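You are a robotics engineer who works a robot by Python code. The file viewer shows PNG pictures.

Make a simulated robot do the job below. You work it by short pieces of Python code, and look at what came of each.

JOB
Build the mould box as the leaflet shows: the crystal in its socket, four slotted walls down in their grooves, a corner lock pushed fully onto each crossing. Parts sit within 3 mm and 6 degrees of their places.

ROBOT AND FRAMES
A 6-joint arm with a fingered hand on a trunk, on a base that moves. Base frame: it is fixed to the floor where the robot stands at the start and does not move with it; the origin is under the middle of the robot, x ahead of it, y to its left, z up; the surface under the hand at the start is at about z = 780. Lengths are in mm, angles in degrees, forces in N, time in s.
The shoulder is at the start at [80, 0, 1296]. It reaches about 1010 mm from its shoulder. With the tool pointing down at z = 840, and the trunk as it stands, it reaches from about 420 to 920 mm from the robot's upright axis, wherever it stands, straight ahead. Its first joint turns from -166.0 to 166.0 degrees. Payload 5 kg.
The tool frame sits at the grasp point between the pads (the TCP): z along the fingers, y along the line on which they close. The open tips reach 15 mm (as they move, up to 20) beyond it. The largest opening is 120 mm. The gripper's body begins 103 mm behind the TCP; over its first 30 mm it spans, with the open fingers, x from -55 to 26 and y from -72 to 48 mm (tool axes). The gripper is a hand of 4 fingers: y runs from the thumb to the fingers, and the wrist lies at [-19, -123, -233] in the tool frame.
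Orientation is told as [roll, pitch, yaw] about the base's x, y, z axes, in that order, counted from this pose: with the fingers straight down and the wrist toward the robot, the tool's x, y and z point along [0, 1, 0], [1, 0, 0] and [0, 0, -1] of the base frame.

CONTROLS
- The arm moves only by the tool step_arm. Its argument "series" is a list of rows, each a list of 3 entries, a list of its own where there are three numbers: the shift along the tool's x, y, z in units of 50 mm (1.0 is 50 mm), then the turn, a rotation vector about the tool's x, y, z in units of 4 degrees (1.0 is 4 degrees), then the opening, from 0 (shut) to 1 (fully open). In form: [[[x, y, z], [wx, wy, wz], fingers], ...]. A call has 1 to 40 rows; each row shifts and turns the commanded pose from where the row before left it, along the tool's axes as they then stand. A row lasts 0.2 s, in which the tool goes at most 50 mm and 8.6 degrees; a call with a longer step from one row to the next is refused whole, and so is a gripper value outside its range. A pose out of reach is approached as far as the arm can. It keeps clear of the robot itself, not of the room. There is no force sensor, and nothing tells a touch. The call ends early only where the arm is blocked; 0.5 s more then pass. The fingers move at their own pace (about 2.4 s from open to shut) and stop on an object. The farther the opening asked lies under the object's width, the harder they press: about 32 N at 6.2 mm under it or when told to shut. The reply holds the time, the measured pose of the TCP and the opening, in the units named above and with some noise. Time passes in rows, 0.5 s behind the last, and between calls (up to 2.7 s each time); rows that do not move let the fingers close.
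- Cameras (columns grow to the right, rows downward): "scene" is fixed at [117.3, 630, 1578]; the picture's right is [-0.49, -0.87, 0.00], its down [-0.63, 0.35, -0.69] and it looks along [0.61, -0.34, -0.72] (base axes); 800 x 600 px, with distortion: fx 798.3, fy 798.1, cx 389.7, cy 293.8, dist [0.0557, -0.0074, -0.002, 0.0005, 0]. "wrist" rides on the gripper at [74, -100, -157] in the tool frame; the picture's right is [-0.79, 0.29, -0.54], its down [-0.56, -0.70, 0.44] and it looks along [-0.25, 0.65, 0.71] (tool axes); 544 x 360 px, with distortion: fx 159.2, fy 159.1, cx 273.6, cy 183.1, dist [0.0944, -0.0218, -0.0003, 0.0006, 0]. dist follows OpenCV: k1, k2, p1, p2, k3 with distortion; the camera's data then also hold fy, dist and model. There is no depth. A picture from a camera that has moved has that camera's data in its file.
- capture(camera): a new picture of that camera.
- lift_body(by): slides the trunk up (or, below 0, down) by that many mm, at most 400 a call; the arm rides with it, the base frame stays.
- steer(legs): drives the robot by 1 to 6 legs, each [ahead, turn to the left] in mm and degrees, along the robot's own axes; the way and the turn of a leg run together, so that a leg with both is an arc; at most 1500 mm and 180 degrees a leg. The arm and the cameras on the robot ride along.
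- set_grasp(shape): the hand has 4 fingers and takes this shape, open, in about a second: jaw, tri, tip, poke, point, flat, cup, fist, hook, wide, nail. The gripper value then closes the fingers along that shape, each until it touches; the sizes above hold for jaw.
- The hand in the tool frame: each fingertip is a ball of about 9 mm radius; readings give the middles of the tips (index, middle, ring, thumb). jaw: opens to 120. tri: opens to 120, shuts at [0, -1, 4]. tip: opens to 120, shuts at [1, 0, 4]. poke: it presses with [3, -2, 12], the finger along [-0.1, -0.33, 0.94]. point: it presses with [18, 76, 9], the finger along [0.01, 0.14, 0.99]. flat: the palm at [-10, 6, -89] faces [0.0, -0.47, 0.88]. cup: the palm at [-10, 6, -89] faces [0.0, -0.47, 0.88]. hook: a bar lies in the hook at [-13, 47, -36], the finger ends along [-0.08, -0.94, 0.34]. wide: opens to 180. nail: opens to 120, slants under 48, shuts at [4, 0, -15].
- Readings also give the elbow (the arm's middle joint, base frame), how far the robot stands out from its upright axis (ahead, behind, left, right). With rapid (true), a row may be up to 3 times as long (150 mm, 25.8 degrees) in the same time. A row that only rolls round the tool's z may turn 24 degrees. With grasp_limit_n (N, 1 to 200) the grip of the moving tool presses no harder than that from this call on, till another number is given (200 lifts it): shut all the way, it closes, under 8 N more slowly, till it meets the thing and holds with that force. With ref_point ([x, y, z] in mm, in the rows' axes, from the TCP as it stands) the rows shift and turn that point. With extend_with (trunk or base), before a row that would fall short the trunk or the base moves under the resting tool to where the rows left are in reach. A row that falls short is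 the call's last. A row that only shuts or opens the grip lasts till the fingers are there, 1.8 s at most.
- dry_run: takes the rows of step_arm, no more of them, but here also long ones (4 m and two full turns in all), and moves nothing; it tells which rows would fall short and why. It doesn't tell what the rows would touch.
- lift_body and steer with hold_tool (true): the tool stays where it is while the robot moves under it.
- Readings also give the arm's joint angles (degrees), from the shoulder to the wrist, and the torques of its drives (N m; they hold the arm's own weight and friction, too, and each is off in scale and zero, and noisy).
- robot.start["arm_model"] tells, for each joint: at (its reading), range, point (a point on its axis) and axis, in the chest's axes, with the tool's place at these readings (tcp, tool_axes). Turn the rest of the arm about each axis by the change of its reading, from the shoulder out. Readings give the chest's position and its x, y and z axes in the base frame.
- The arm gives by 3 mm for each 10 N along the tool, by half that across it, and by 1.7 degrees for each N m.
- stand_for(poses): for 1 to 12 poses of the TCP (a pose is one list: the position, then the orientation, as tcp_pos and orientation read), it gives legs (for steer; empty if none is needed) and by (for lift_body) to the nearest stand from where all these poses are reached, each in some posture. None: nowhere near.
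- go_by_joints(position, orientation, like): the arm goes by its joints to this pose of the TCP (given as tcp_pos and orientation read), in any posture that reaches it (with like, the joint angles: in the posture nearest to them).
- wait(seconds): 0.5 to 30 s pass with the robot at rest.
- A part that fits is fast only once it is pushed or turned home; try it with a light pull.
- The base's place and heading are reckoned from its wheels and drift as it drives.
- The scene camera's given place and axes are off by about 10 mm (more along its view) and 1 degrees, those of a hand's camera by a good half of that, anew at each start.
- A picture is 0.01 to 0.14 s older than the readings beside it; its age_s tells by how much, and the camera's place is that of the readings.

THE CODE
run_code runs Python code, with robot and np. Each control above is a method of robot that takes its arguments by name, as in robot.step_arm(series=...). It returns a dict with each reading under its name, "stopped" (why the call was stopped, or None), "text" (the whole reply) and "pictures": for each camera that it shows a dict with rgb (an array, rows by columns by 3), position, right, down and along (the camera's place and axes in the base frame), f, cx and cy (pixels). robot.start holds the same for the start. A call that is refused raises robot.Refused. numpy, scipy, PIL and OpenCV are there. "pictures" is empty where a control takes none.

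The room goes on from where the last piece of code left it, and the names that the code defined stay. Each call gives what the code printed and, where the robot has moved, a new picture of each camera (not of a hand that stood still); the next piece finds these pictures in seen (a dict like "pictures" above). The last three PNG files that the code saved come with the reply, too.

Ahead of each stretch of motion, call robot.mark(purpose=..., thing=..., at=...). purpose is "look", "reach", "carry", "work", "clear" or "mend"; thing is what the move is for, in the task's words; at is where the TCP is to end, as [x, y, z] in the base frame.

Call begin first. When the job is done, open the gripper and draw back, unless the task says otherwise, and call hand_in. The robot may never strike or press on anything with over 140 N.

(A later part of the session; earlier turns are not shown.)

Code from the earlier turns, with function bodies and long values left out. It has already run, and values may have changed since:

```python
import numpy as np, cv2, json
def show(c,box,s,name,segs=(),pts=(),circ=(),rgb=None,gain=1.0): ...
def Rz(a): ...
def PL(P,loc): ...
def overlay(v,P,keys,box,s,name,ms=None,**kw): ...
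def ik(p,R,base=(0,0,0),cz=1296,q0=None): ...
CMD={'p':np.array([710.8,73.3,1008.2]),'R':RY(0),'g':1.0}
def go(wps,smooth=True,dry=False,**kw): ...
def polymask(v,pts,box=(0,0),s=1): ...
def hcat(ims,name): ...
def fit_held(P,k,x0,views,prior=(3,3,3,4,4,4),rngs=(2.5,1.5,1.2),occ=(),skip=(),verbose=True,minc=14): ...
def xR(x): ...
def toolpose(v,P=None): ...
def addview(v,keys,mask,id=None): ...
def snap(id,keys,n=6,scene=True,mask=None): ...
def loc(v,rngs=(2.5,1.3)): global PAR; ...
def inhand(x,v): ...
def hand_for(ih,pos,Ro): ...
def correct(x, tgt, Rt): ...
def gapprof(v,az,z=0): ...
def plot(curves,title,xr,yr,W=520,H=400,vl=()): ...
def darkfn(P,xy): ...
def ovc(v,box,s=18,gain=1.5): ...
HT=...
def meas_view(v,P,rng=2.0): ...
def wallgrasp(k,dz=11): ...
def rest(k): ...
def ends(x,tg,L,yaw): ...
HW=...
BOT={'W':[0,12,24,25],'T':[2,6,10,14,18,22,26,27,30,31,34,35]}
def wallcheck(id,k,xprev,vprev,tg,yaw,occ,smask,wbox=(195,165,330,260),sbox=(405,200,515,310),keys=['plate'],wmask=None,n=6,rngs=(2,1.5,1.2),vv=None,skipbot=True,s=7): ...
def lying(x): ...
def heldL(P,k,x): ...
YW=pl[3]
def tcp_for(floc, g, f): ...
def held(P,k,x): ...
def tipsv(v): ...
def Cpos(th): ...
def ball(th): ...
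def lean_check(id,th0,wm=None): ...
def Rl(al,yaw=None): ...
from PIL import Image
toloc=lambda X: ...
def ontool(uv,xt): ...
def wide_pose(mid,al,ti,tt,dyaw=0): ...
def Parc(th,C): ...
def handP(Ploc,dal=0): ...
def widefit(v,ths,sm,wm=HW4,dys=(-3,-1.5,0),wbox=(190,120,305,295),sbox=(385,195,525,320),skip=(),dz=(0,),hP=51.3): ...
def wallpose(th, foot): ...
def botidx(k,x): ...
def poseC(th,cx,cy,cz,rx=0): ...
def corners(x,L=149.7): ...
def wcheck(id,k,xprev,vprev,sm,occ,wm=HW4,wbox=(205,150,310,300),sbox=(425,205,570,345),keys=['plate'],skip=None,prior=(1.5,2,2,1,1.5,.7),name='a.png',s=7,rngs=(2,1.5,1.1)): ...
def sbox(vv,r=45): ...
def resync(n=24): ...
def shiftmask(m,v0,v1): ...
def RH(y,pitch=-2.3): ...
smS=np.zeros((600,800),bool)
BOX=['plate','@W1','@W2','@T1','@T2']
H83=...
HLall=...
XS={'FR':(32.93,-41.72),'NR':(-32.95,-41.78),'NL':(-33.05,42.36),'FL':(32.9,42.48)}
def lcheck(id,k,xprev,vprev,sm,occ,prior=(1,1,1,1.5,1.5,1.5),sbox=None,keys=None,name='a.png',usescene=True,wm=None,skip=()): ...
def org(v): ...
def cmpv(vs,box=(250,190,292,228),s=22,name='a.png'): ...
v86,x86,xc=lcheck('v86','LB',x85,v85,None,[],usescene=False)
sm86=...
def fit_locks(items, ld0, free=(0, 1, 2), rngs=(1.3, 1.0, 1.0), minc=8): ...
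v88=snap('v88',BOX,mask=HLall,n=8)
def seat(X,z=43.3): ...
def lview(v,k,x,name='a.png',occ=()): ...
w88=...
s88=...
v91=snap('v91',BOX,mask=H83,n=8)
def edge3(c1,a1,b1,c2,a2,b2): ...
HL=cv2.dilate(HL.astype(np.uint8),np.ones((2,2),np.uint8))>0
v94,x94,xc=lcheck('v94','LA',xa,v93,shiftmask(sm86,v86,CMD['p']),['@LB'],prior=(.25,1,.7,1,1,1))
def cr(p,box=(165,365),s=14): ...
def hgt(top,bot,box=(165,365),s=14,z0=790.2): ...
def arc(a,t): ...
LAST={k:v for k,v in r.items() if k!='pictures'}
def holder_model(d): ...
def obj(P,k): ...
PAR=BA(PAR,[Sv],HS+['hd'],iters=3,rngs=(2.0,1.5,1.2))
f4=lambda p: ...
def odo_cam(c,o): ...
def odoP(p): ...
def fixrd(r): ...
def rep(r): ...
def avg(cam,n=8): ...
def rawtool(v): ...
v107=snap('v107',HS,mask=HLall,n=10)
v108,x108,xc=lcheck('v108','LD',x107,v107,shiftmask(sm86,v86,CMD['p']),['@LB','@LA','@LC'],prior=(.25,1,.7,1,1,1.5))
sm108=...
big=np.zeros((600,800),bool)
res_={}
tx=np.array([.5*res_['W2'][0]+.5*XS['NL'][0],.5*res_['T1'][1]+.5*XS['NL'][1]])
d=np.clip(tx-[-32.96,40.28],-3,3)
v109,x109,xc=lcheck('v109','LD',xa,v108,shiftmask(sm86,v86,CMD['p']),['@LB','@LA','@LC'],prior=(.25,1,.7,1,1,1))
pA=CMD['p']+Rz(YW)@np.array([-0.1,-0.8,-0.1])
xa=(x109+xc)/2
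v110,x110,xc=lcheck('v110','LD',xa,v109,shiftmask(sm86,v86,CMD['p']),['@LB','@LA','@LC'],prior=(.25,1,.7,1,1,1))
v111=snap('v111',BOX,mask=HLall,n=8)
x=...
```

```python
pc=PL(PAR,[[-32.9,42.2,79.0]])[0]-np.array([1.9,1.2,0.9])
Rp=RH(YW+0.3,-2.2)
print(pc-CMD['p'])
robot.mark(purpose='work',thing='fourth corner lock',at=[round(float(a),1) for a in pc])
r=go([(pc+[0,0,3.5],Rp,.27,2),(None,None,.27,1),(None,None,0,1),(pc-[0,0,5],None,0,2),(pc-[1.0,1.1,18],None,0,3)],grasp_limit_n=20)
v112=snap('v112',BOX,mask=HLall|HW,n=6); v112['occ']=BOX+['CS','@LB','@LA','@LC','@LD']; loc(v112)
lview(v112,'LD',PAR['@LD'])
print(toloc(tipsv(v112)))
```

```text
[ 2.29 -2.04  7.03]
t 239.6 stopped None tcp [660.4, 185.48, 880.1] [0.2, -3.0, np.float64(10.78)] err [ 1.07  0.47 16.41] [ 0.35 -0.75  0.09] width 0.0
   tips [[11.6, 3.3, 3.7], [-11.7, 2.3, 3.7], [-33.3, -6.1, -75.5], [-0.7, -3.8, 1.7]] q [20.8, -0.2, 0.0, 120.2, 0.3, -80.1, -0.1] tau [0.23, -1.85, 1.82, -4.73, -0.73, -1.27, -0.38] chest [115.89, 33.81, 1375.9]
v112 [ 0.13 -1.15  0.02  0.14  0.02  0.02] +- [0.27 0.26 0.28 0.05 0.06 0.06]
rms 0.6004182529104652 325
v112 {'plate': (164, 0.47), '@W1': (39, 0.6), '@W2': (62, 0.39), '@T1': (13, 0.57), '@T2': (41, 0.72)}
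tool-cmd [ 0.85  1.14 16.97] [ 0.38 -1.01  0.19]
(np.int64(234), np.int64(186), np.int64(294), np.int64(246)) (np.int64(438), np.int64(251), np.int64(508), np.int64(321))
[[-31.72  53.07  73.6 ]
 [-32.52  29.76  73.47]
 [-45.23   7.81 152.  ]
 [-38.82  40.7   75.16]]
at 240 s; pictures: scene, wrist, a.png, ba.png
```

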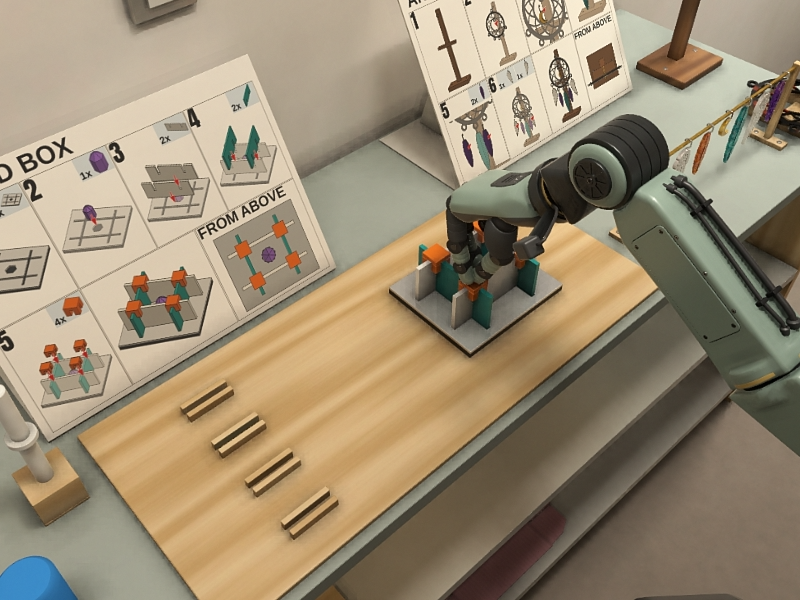

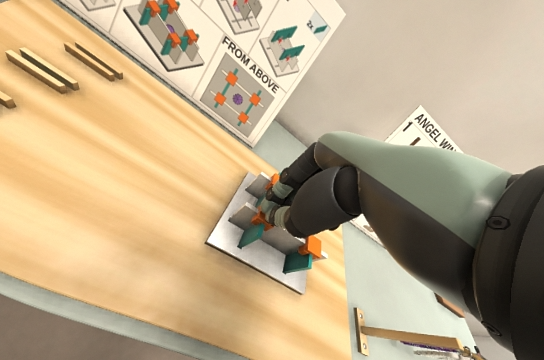

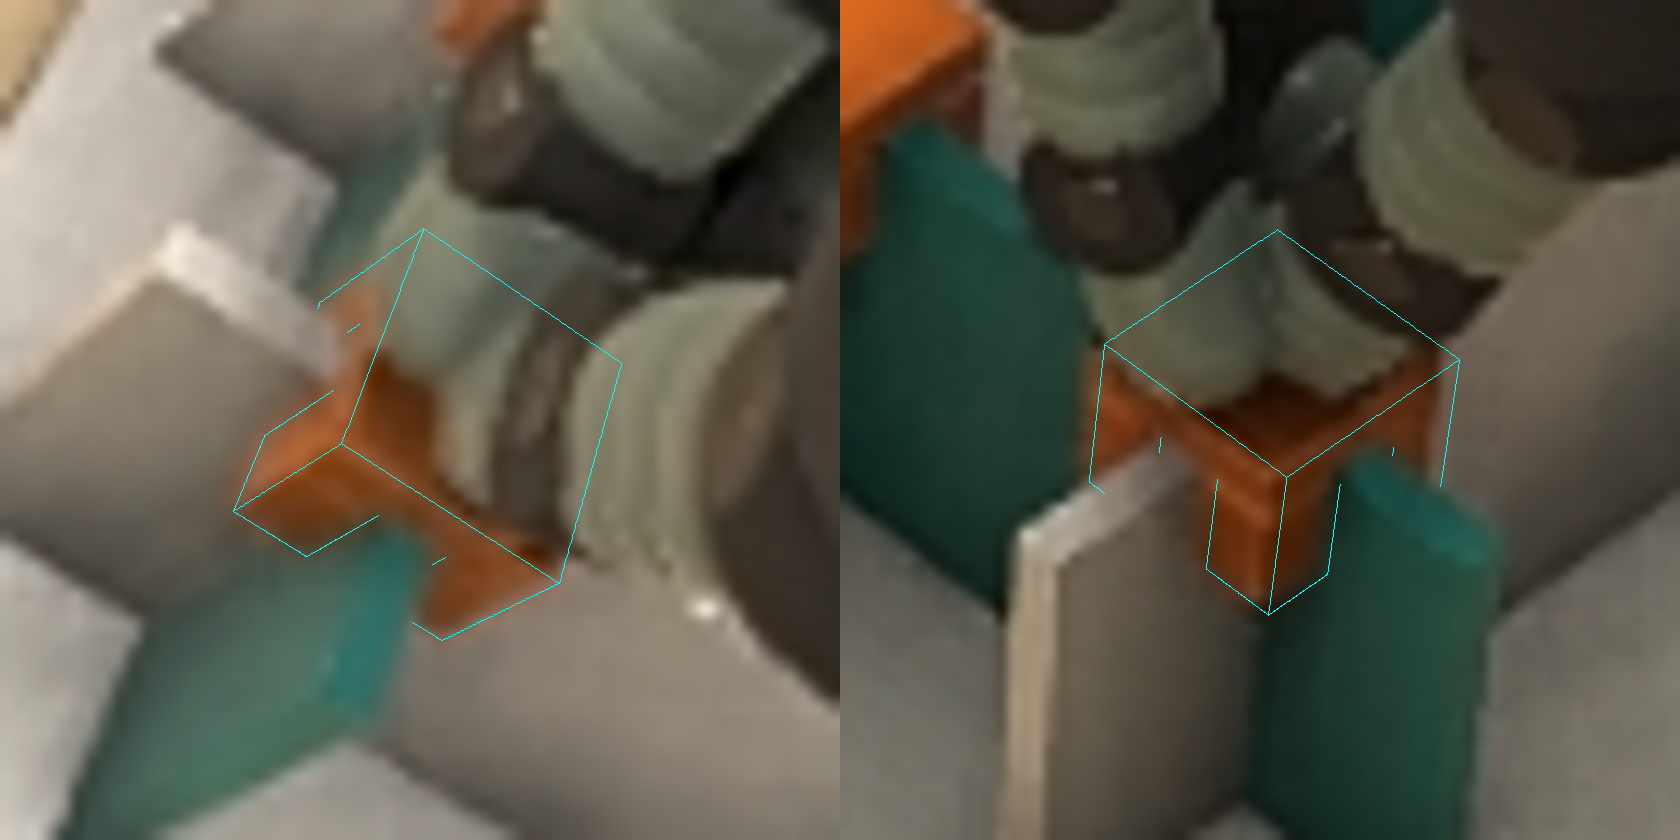

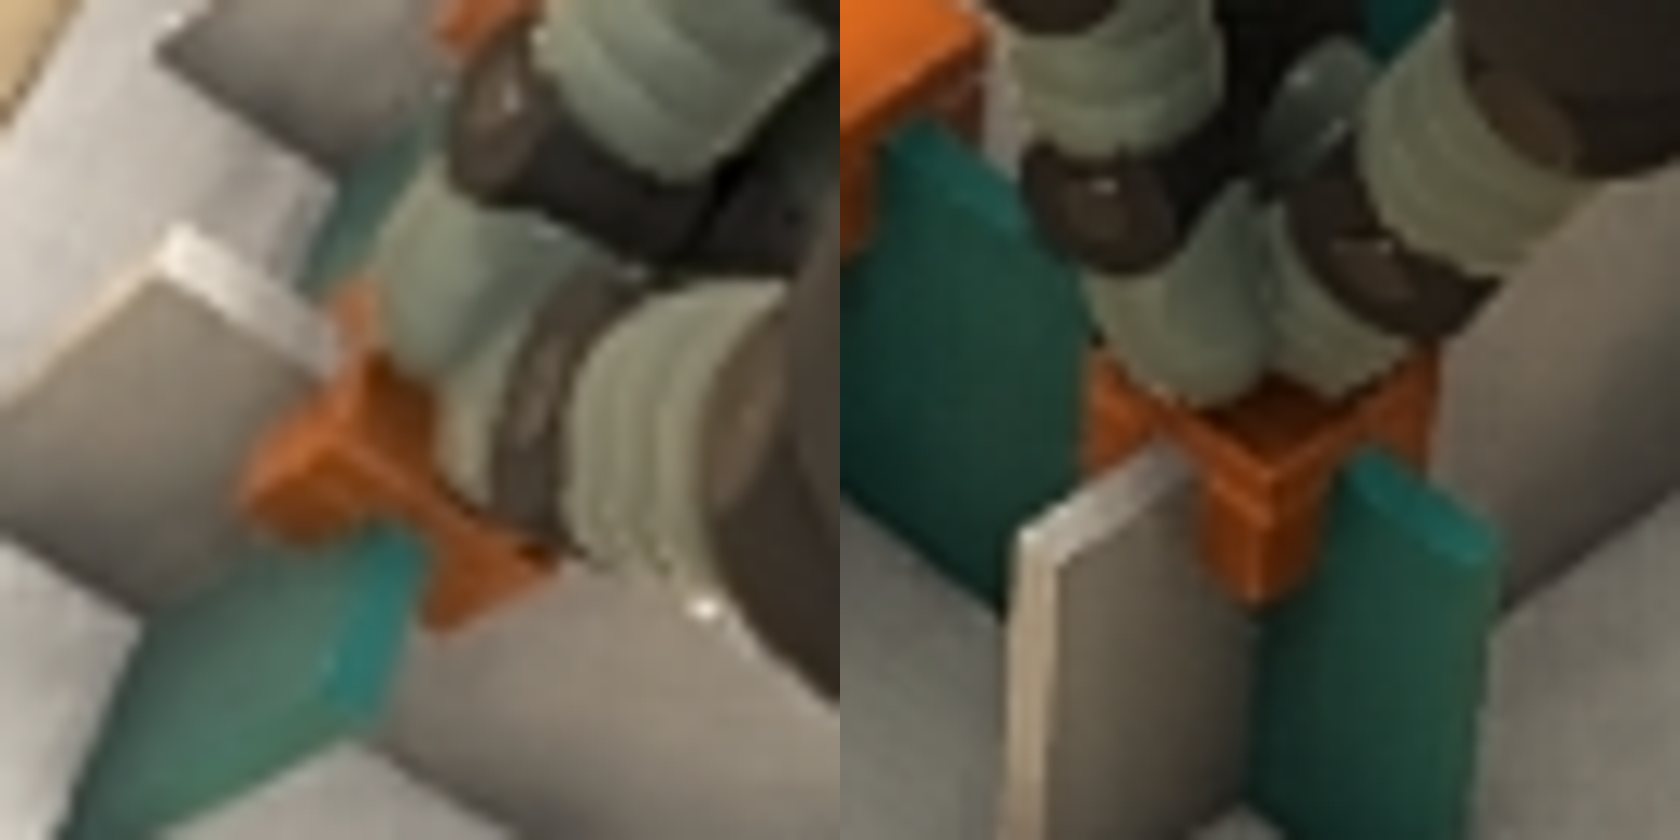

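```python
p0=np.array([660.2,186.0,882.])
pe=np.array([680,45,965.]); Re=RH(10,0)
print(ik(pe,Re,base=(120,35,31.5),cz=1375,q0=LAST['joint angles']))
wps=[(p0,None,0,3),(p0+[0,0,22],None,0,1),(np.array([668,135,945.]),RH(10,-1),.5,3),(pe,Re,1.0,4)]
go(wps,dry=True)
```

```text
(array([  42.43,   10.94,    0.  ,  124.56,   12.61, -100.12,  -14.75]), np.float64(8.911619233379096e-12))
12 every row is in reach
fingertips at the last pose, as now bent (base frame): [[683.0, 52.0, 962.0], [687.0, 29.0, 962.0], [681.0, 7.0, 1042.0], [678.0, 40.0, 964.0]]
at 240 s; pictures: scene, wrist
```

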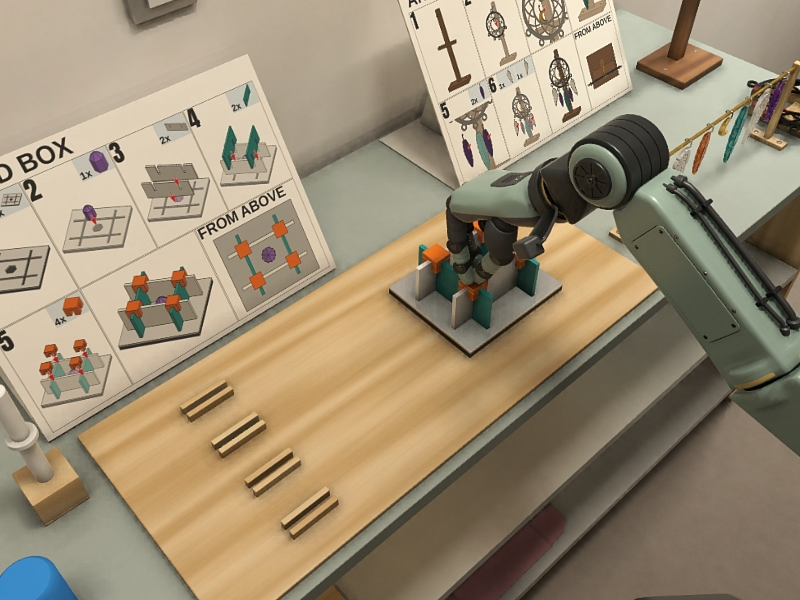

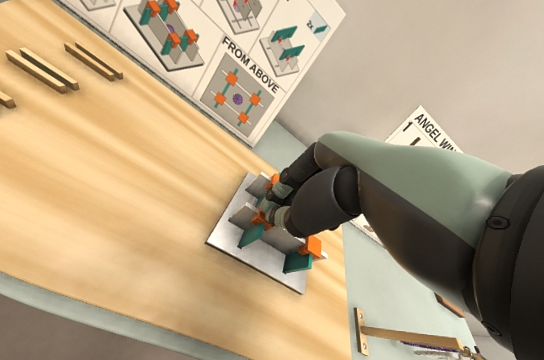

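```python
robot.mark(purpose='clear',thing='mould box',at=pe.tolist())
r=go(wps)
ALL=BOX+['CS','@LA','@LB','@LC','@LD']
v113=snap('v113',['plate'],mask=HT|HLall,n=10); v113['occ']=ALL; v113['S']=dict(avg('scene',8),kind='scene',keys=['plate'],rd=LAST); loc(v113)
hcat([show(v113,(130,130,290,300),6,None),show(v113['S'],(385,195,570,365),6,None)],'b.png')
hcat([overlay(v113,PAR,ALL,(130,130,290,300),6,None),overlay(v113['S'],PAR,ALL,(385,195,570,365),6,None)],'a.png')
```

```text
t 242.5 stopped None tcp [681.22, 45.91, 966.9] [-0.2, -0.1, np.float64(9.88)] err [1.22 0.91 1.9 ] [-0.18 -0.13 -0.12] width 46.0
   tips [[10.9, 33.5, 4.8], [-11.2, 33.9, 4.7], [-33.1, -7.8, -65.1], [-0.2, -34.9, 4.2]] q [42.0, 11.1, 0.0, 124.6, 12.3, -100.1, -14.5] tau [-0.07, 14.18, 1.73, 6.61, 0.24, 1.21, 0.08] chest [119.28, 34.73, 1374.3]
v113 [ 0.11 -0.95  0.62  0.14  0.02  0.01] +- [0.31 0.31 0.27 0.05 0.05 0.05]
rms 0.30847933183146964 329
v113 {'plate': (323, 0.16)}
tool-cmd [2.66 2.06 1.58] [-0.16 -0.28 -0.08]
at 244 s; pictures: scene, wrist
```

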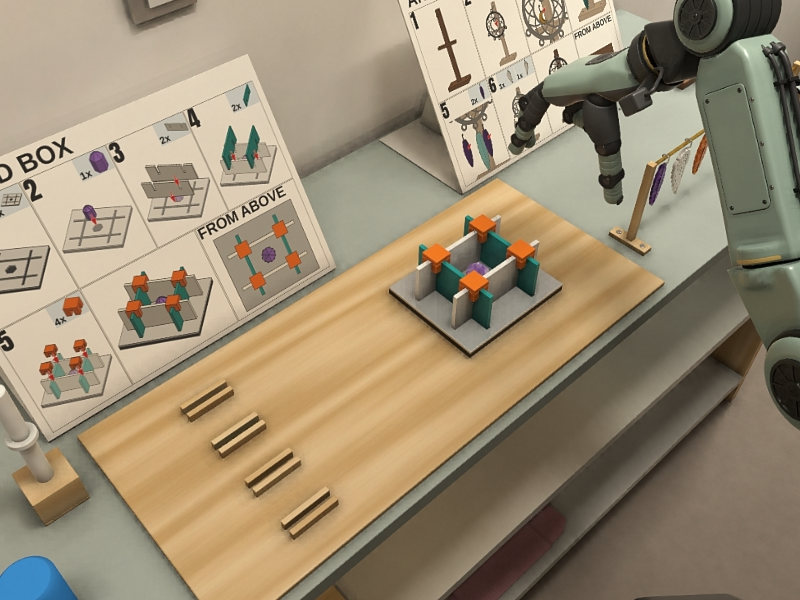

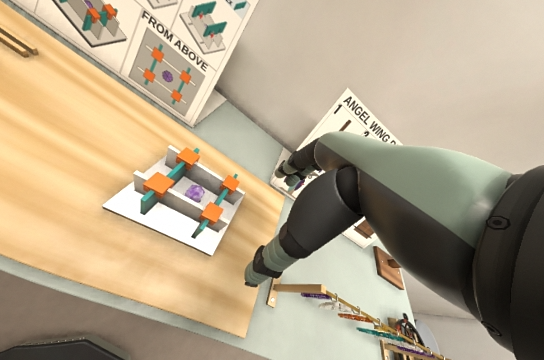

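```python
v114=snap('v114',['plate'],mask=None,n=10); M0=np.zeros((360,544),bool); M0[:,250:]=True; v114['mask']=M0
v114['occ']=ALL; v114['S']=dict(avg('scene',8),kind='scene',keys=['plate'],rd=LAST); loc(v114)
nom={'W1':(33,0),'W2':(-33,0),'T1':(0,42),'T2':(0,-42),'LA':(33,-42),'LB':(-33,-42),'LC':(33,42),'LD':(-33,42)}
for k in nom:
    x,ms=fit_held(PAR,k,PAR['@'+k],[(v114,M0),(v114['S'],smS)],prior=(1.5,1.5,2,2,2,2),occ=[o for o in ALL if o!='@'+k],minc=8,rngs=(1.5,1.1),skip=BOT[k[0]] if k[0]!='L' else (),verbose=False)
    l=toloc(x[:3])[0]; h=PAR[{'W':'wd','T':'td','L':'ld'}[k[0]]][1]
    print(k,'off xy',(l[:2]-nom[k]).round(1),'bottom',round(l[2],1),'top',round(l[2]+h,1),'tilt',x[3:5].round(1),'yaw off',round((x[5]-YW+45)%90-45,1),[len(m) for m in ms]); PAR['@'+k]=x
im1=hcat([show(v114,(95,130,255,270),6,None),show(v114['S'],(385,200,570,362),6,None)],'f1.png')
im2=hcat([overlay(v114,PAR,ALL,(95,130,255,270),6,None),overlay(v114['S'],PAR,ALL,(385,200,570,362),6,None)],'f2.png')
s0=robot.start['pictures']['scene']['rgb'].astype(float); s1=v114['S']['rgbf']
d=np.clip(np.abs(cv2.GaussianBlur(s1-s0,(0,0),1)).max(2)*4,0,255).astype(np.uint8)
hcat([Image.fromarray(s0.astype(np.uint8)),Image.fromarray(np.stack([d]*3,-1))],'f3.png')
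```

```text
Traceback (most recent call last):
  File "code193", line 1, in <module>
    v114=snap('v114',['plate'],mask=None,n=10); M0=np.zeros((360,544),bool); M0[:,250:]=True; v114['mask']=M0
  File "code29", line 6, in snap
    v['mask']=w4['mask'] if mask is None else mask
              ~~^^^^^^^^
TypeError: tuple indices must be integers or slices, not str
at 244 s; pictures: none, as the robot has not moved
```

```python
M0=np.zeros((360,544),bool); M0[:,250:]=True
v114=snap('v114',['plate'],mask=M0,n=10)
v114['occ']=ALL; v114['S']=dict(avg('scene',8),kind='scene',keys=['plate'],rd=LAST); loc(v114)
nom={'W1':(33,0),'W2':(-33,0),'T1':(0,42),'T2':(0,-42),'LA':(33,-42),'LB':(-33,-42),'LC':(33,42),'LD':(-33,42)}
for k in nom:
    x,ms=fit_held(PAR,k,PAR['@'+k],[(v114,M0),(v114['S'],smS)],prior=(1.5,1.5,2,2,2,2),occ=[o for o in ALL if o!='@'+k],minc=8,rngs=(1.5,1.1),skip=BOT[k[0]] if k[0]!='L' else (),verbose=False)
    l=toloc(x[:3])[0]; h=PAR[{'W':'wd','T':'td','L':'ld'}[k[0]]][1]
    print(k,'off xy',(l[:2]-nom[k]).round(1),'bottom',round(l[2],1),'top',round(l[2]+h,1),'tilt',x[3:5].round(1),'yaw off',round((x[5]-YW+45)%90-45,1),[len(m) for m in ms]); PAR['@'+k]=x
im1=hcat([show(v114,(95,130,255,270),6,None),show(v114['S'],(385,200,570,362),6,None)],'f1.png')
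im2=hcat([overlay(v114,PAR,ALL,(95,130,255,270),6,None),overlay(v114['S'],PAR,ALL,(385,200,570,362),6,None)],'f2.png')
s0=robot.start['pictures']['scene']['rgb'].astype(float); s1=v114['S']['rgbf']
d=np.clip(np.abs(cv2.GaussianBlur(s1-s0,(0,0),1)).max(2)*4,0,255).astype(np.uint8)
hcat([Image.fromarray(s0.astype(np.uint8)),Image.fromarray(np.stack([d]*3,-1))],'f3.png')
```

```text
v114 [ 0.08 -0.94  0.63  0.14  0.02  0.01] +- [0.31 0.31 0.27 0.05 0.05 0.05]
rms 0.3089288867554652 329
v114 {'plate': (323, 0.16)}
tool-cmd [2.64 2.08 1.54] [-0.16 -0.28 -0.08]
W1 off xy [0.9 0.4] bottom -3.7 top 55.8 tilt [ 0.2 -0.2] yaw off 0.1 [140, 183]
W2 off xy [0.7 0.3] bottom -3.2 top 56.4 tilt [ 0.1 -0.4] yaw off 0.0 [160, 201]
T1 off xy [0.7 0.1] bottom -3.2 top 56.1 tilt [0.  0.1] yaw off 0.0 [113, 192]
T2 off xy [0.2 0.6] bottom -3.2 top 56.1 tilt [-0.2  0.4] yaw off 0.1 [94, 193]
LA off xy [1.  0.7] bottom 42.7 top 62.6 tilt [ 0.2 -1.1] yaw off 0.9 [64, 97]
LB off xy [0.4 0.1] bottom 42.9 top 62.8 tilt [-0.3 -0.9] yaw off 1.2 [77, 103]
LC off xy [1.1 0.2] bottom 42.6 top 62.5 tilt [-0.  -1.1] yaw off 1.1 [72, 103]
LD off xy [0.9 0.5] bottom 43.0 top 62.8 tilt [ 0. -1.] yaw off 0.5 [96, 110]
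at 244 s; pictures: f3.png
```

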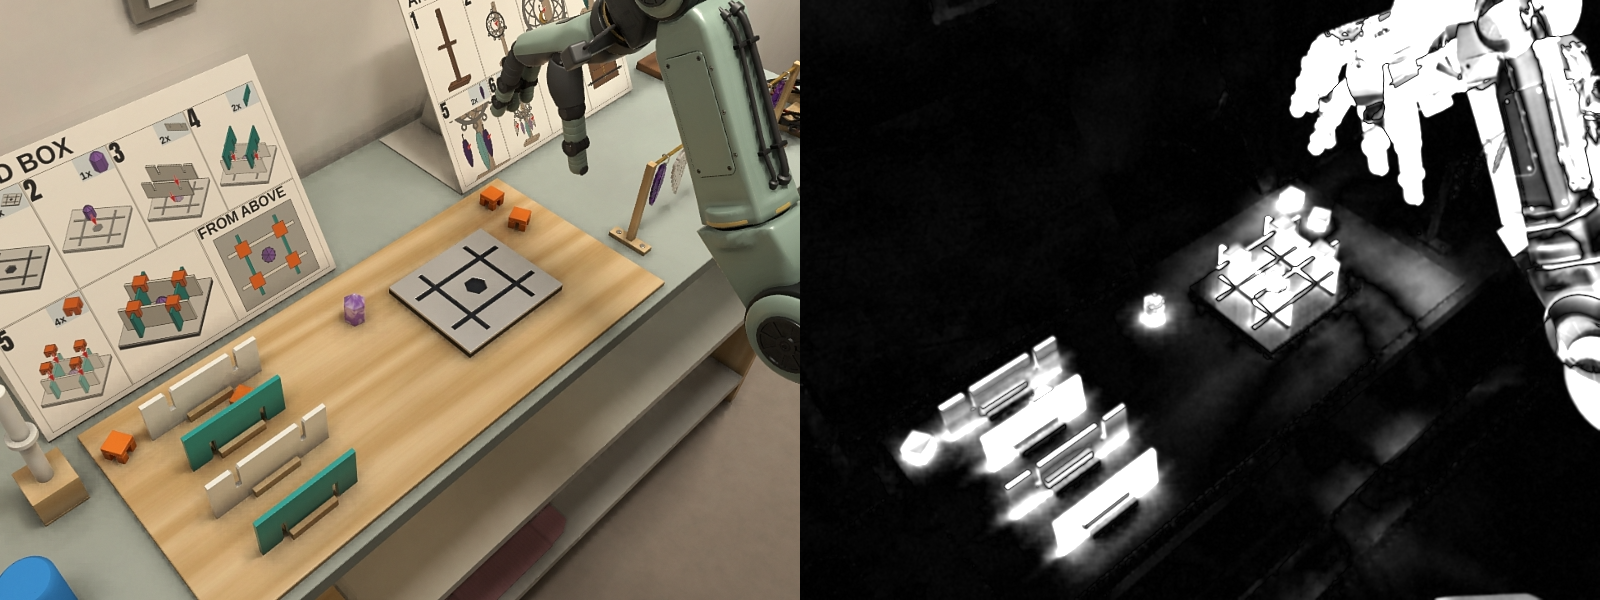

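```python
x,ms=fit_held(PAR,'CR',PAR['CS'],[(v114,M0),(v114['S'],smS),(v94,HLall),(v91,H83)],prior=(1.5,1.5,2,3,3,5),occ=[o for o in ALL if o not in('CS','@LA','@LC','@LD')],minc=10,rngs=(1.5,1.1),verbose=False)
print('crystal',toloc(x[:3]),x[3:],PAR['CS'],[len(m) for m in ms])
show(v114['S'],(385,200,570,362),8,'g1.png')
hcat([show(v114,(130,140,255,245),7,None),overlay(v114,PAR,ALL,(130,140,255,245),7,None)],'g2.png')
show(v107,(130,0,310,150),8,'g3.png')
```

```text
crystal [[ 0.32 -0.07 -2.91]] [ -0.2   -0.47 -21.01] [702.2  151.74 800.59   0.     0.   -19.6 ] [91, 73, 141, 228]
at 244 s; pictures: g1.png, g2.png, g3.png
```

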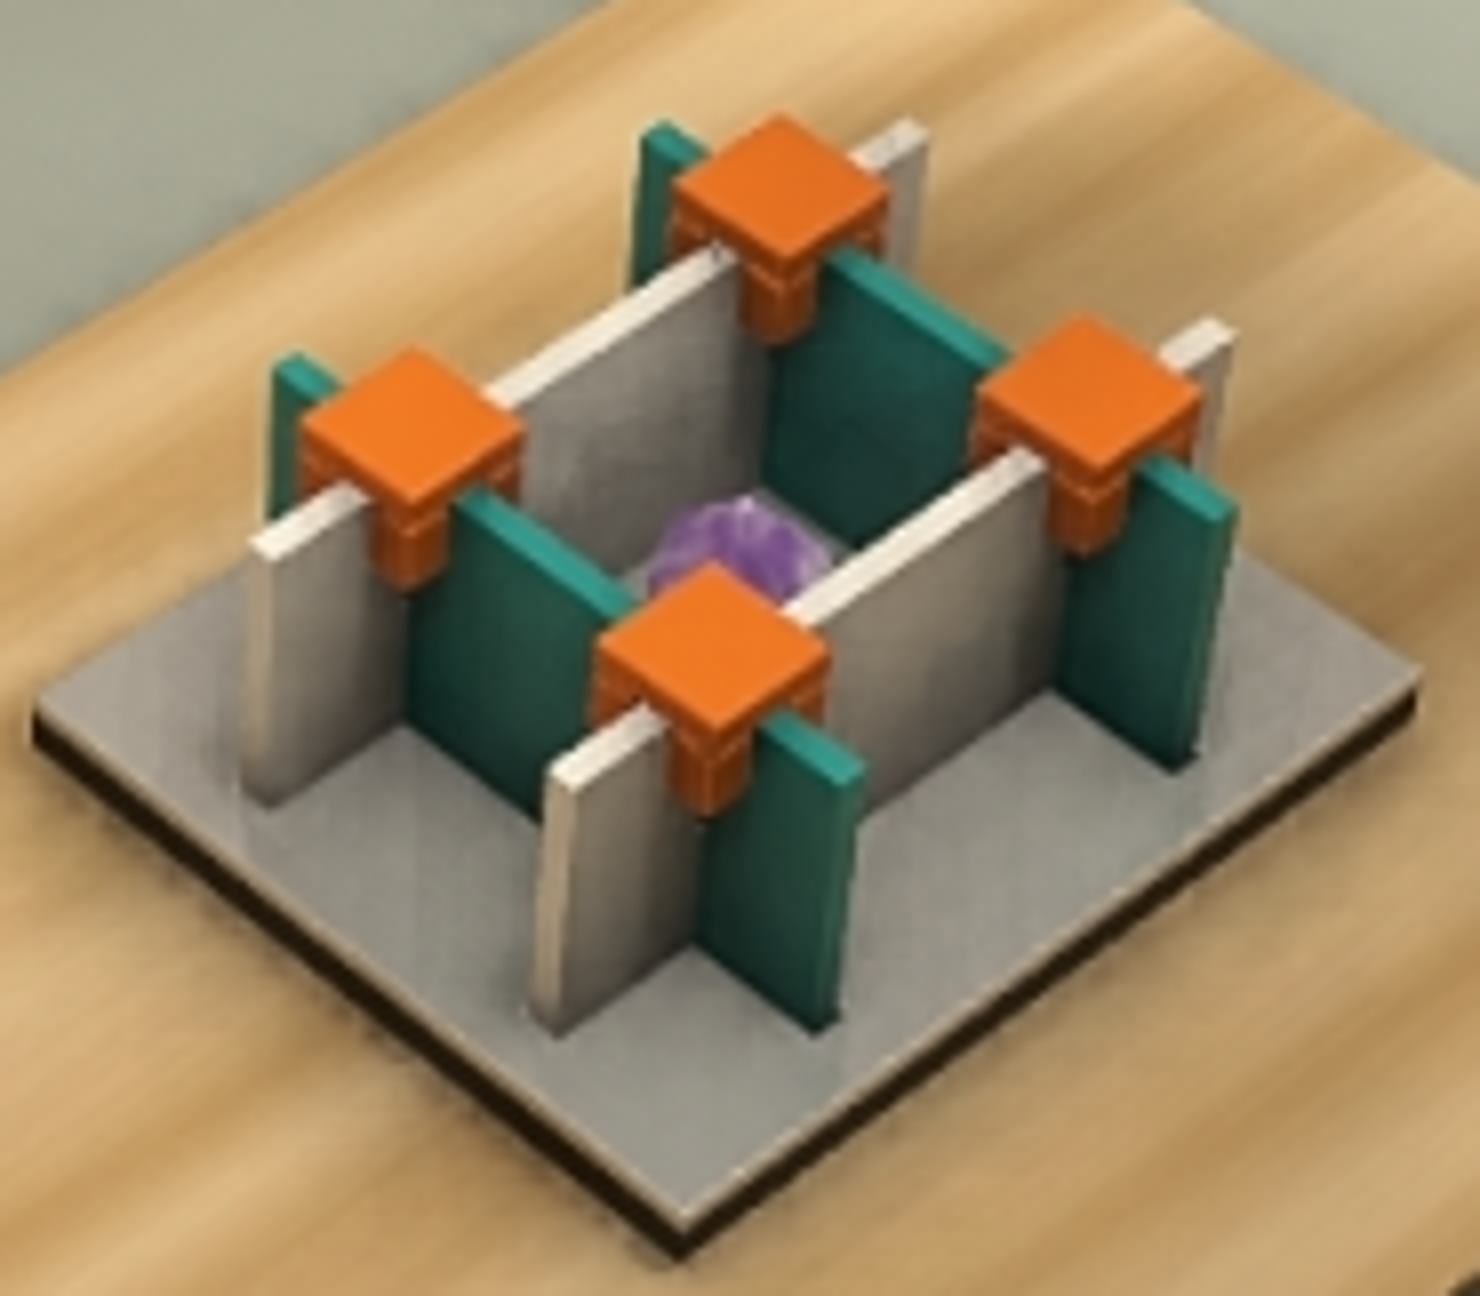

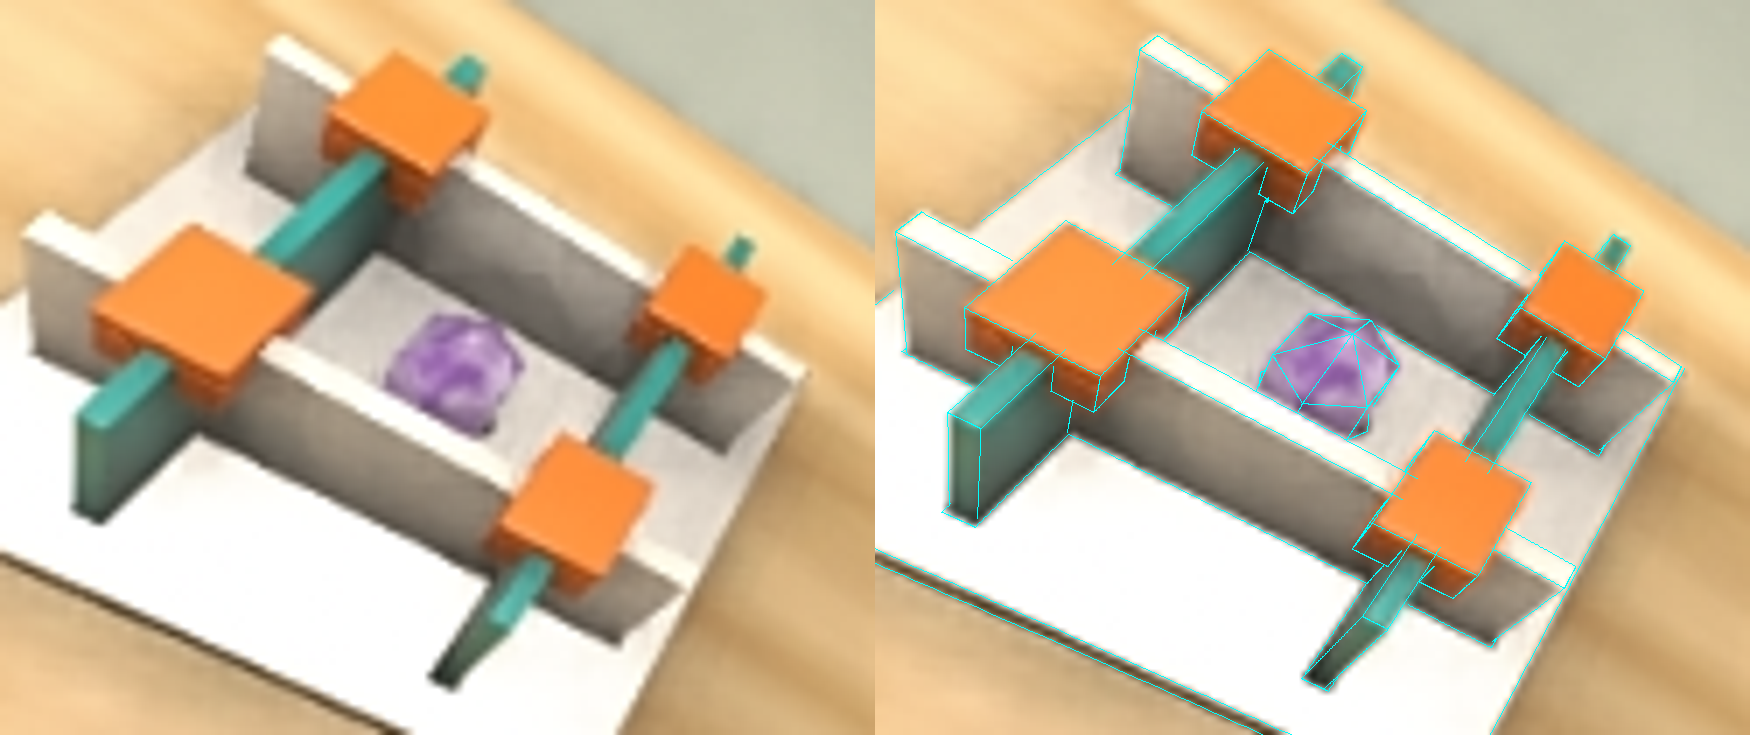

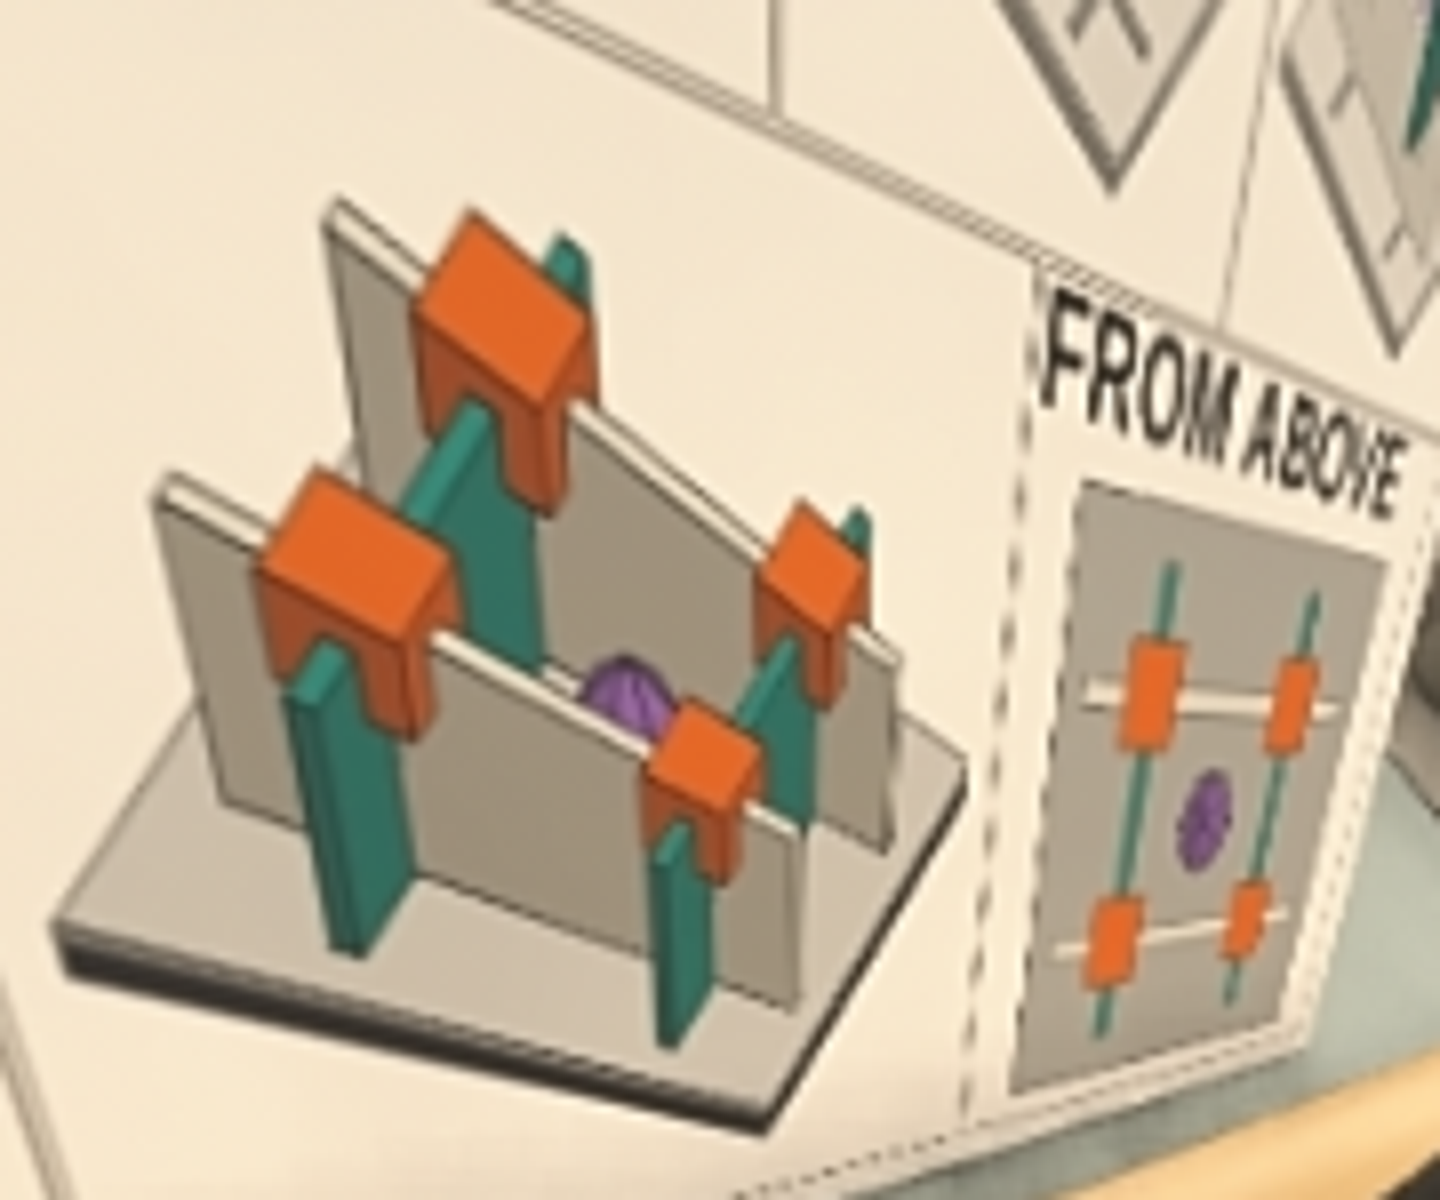

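Request:
hand_in()

```text
Handed in.
```

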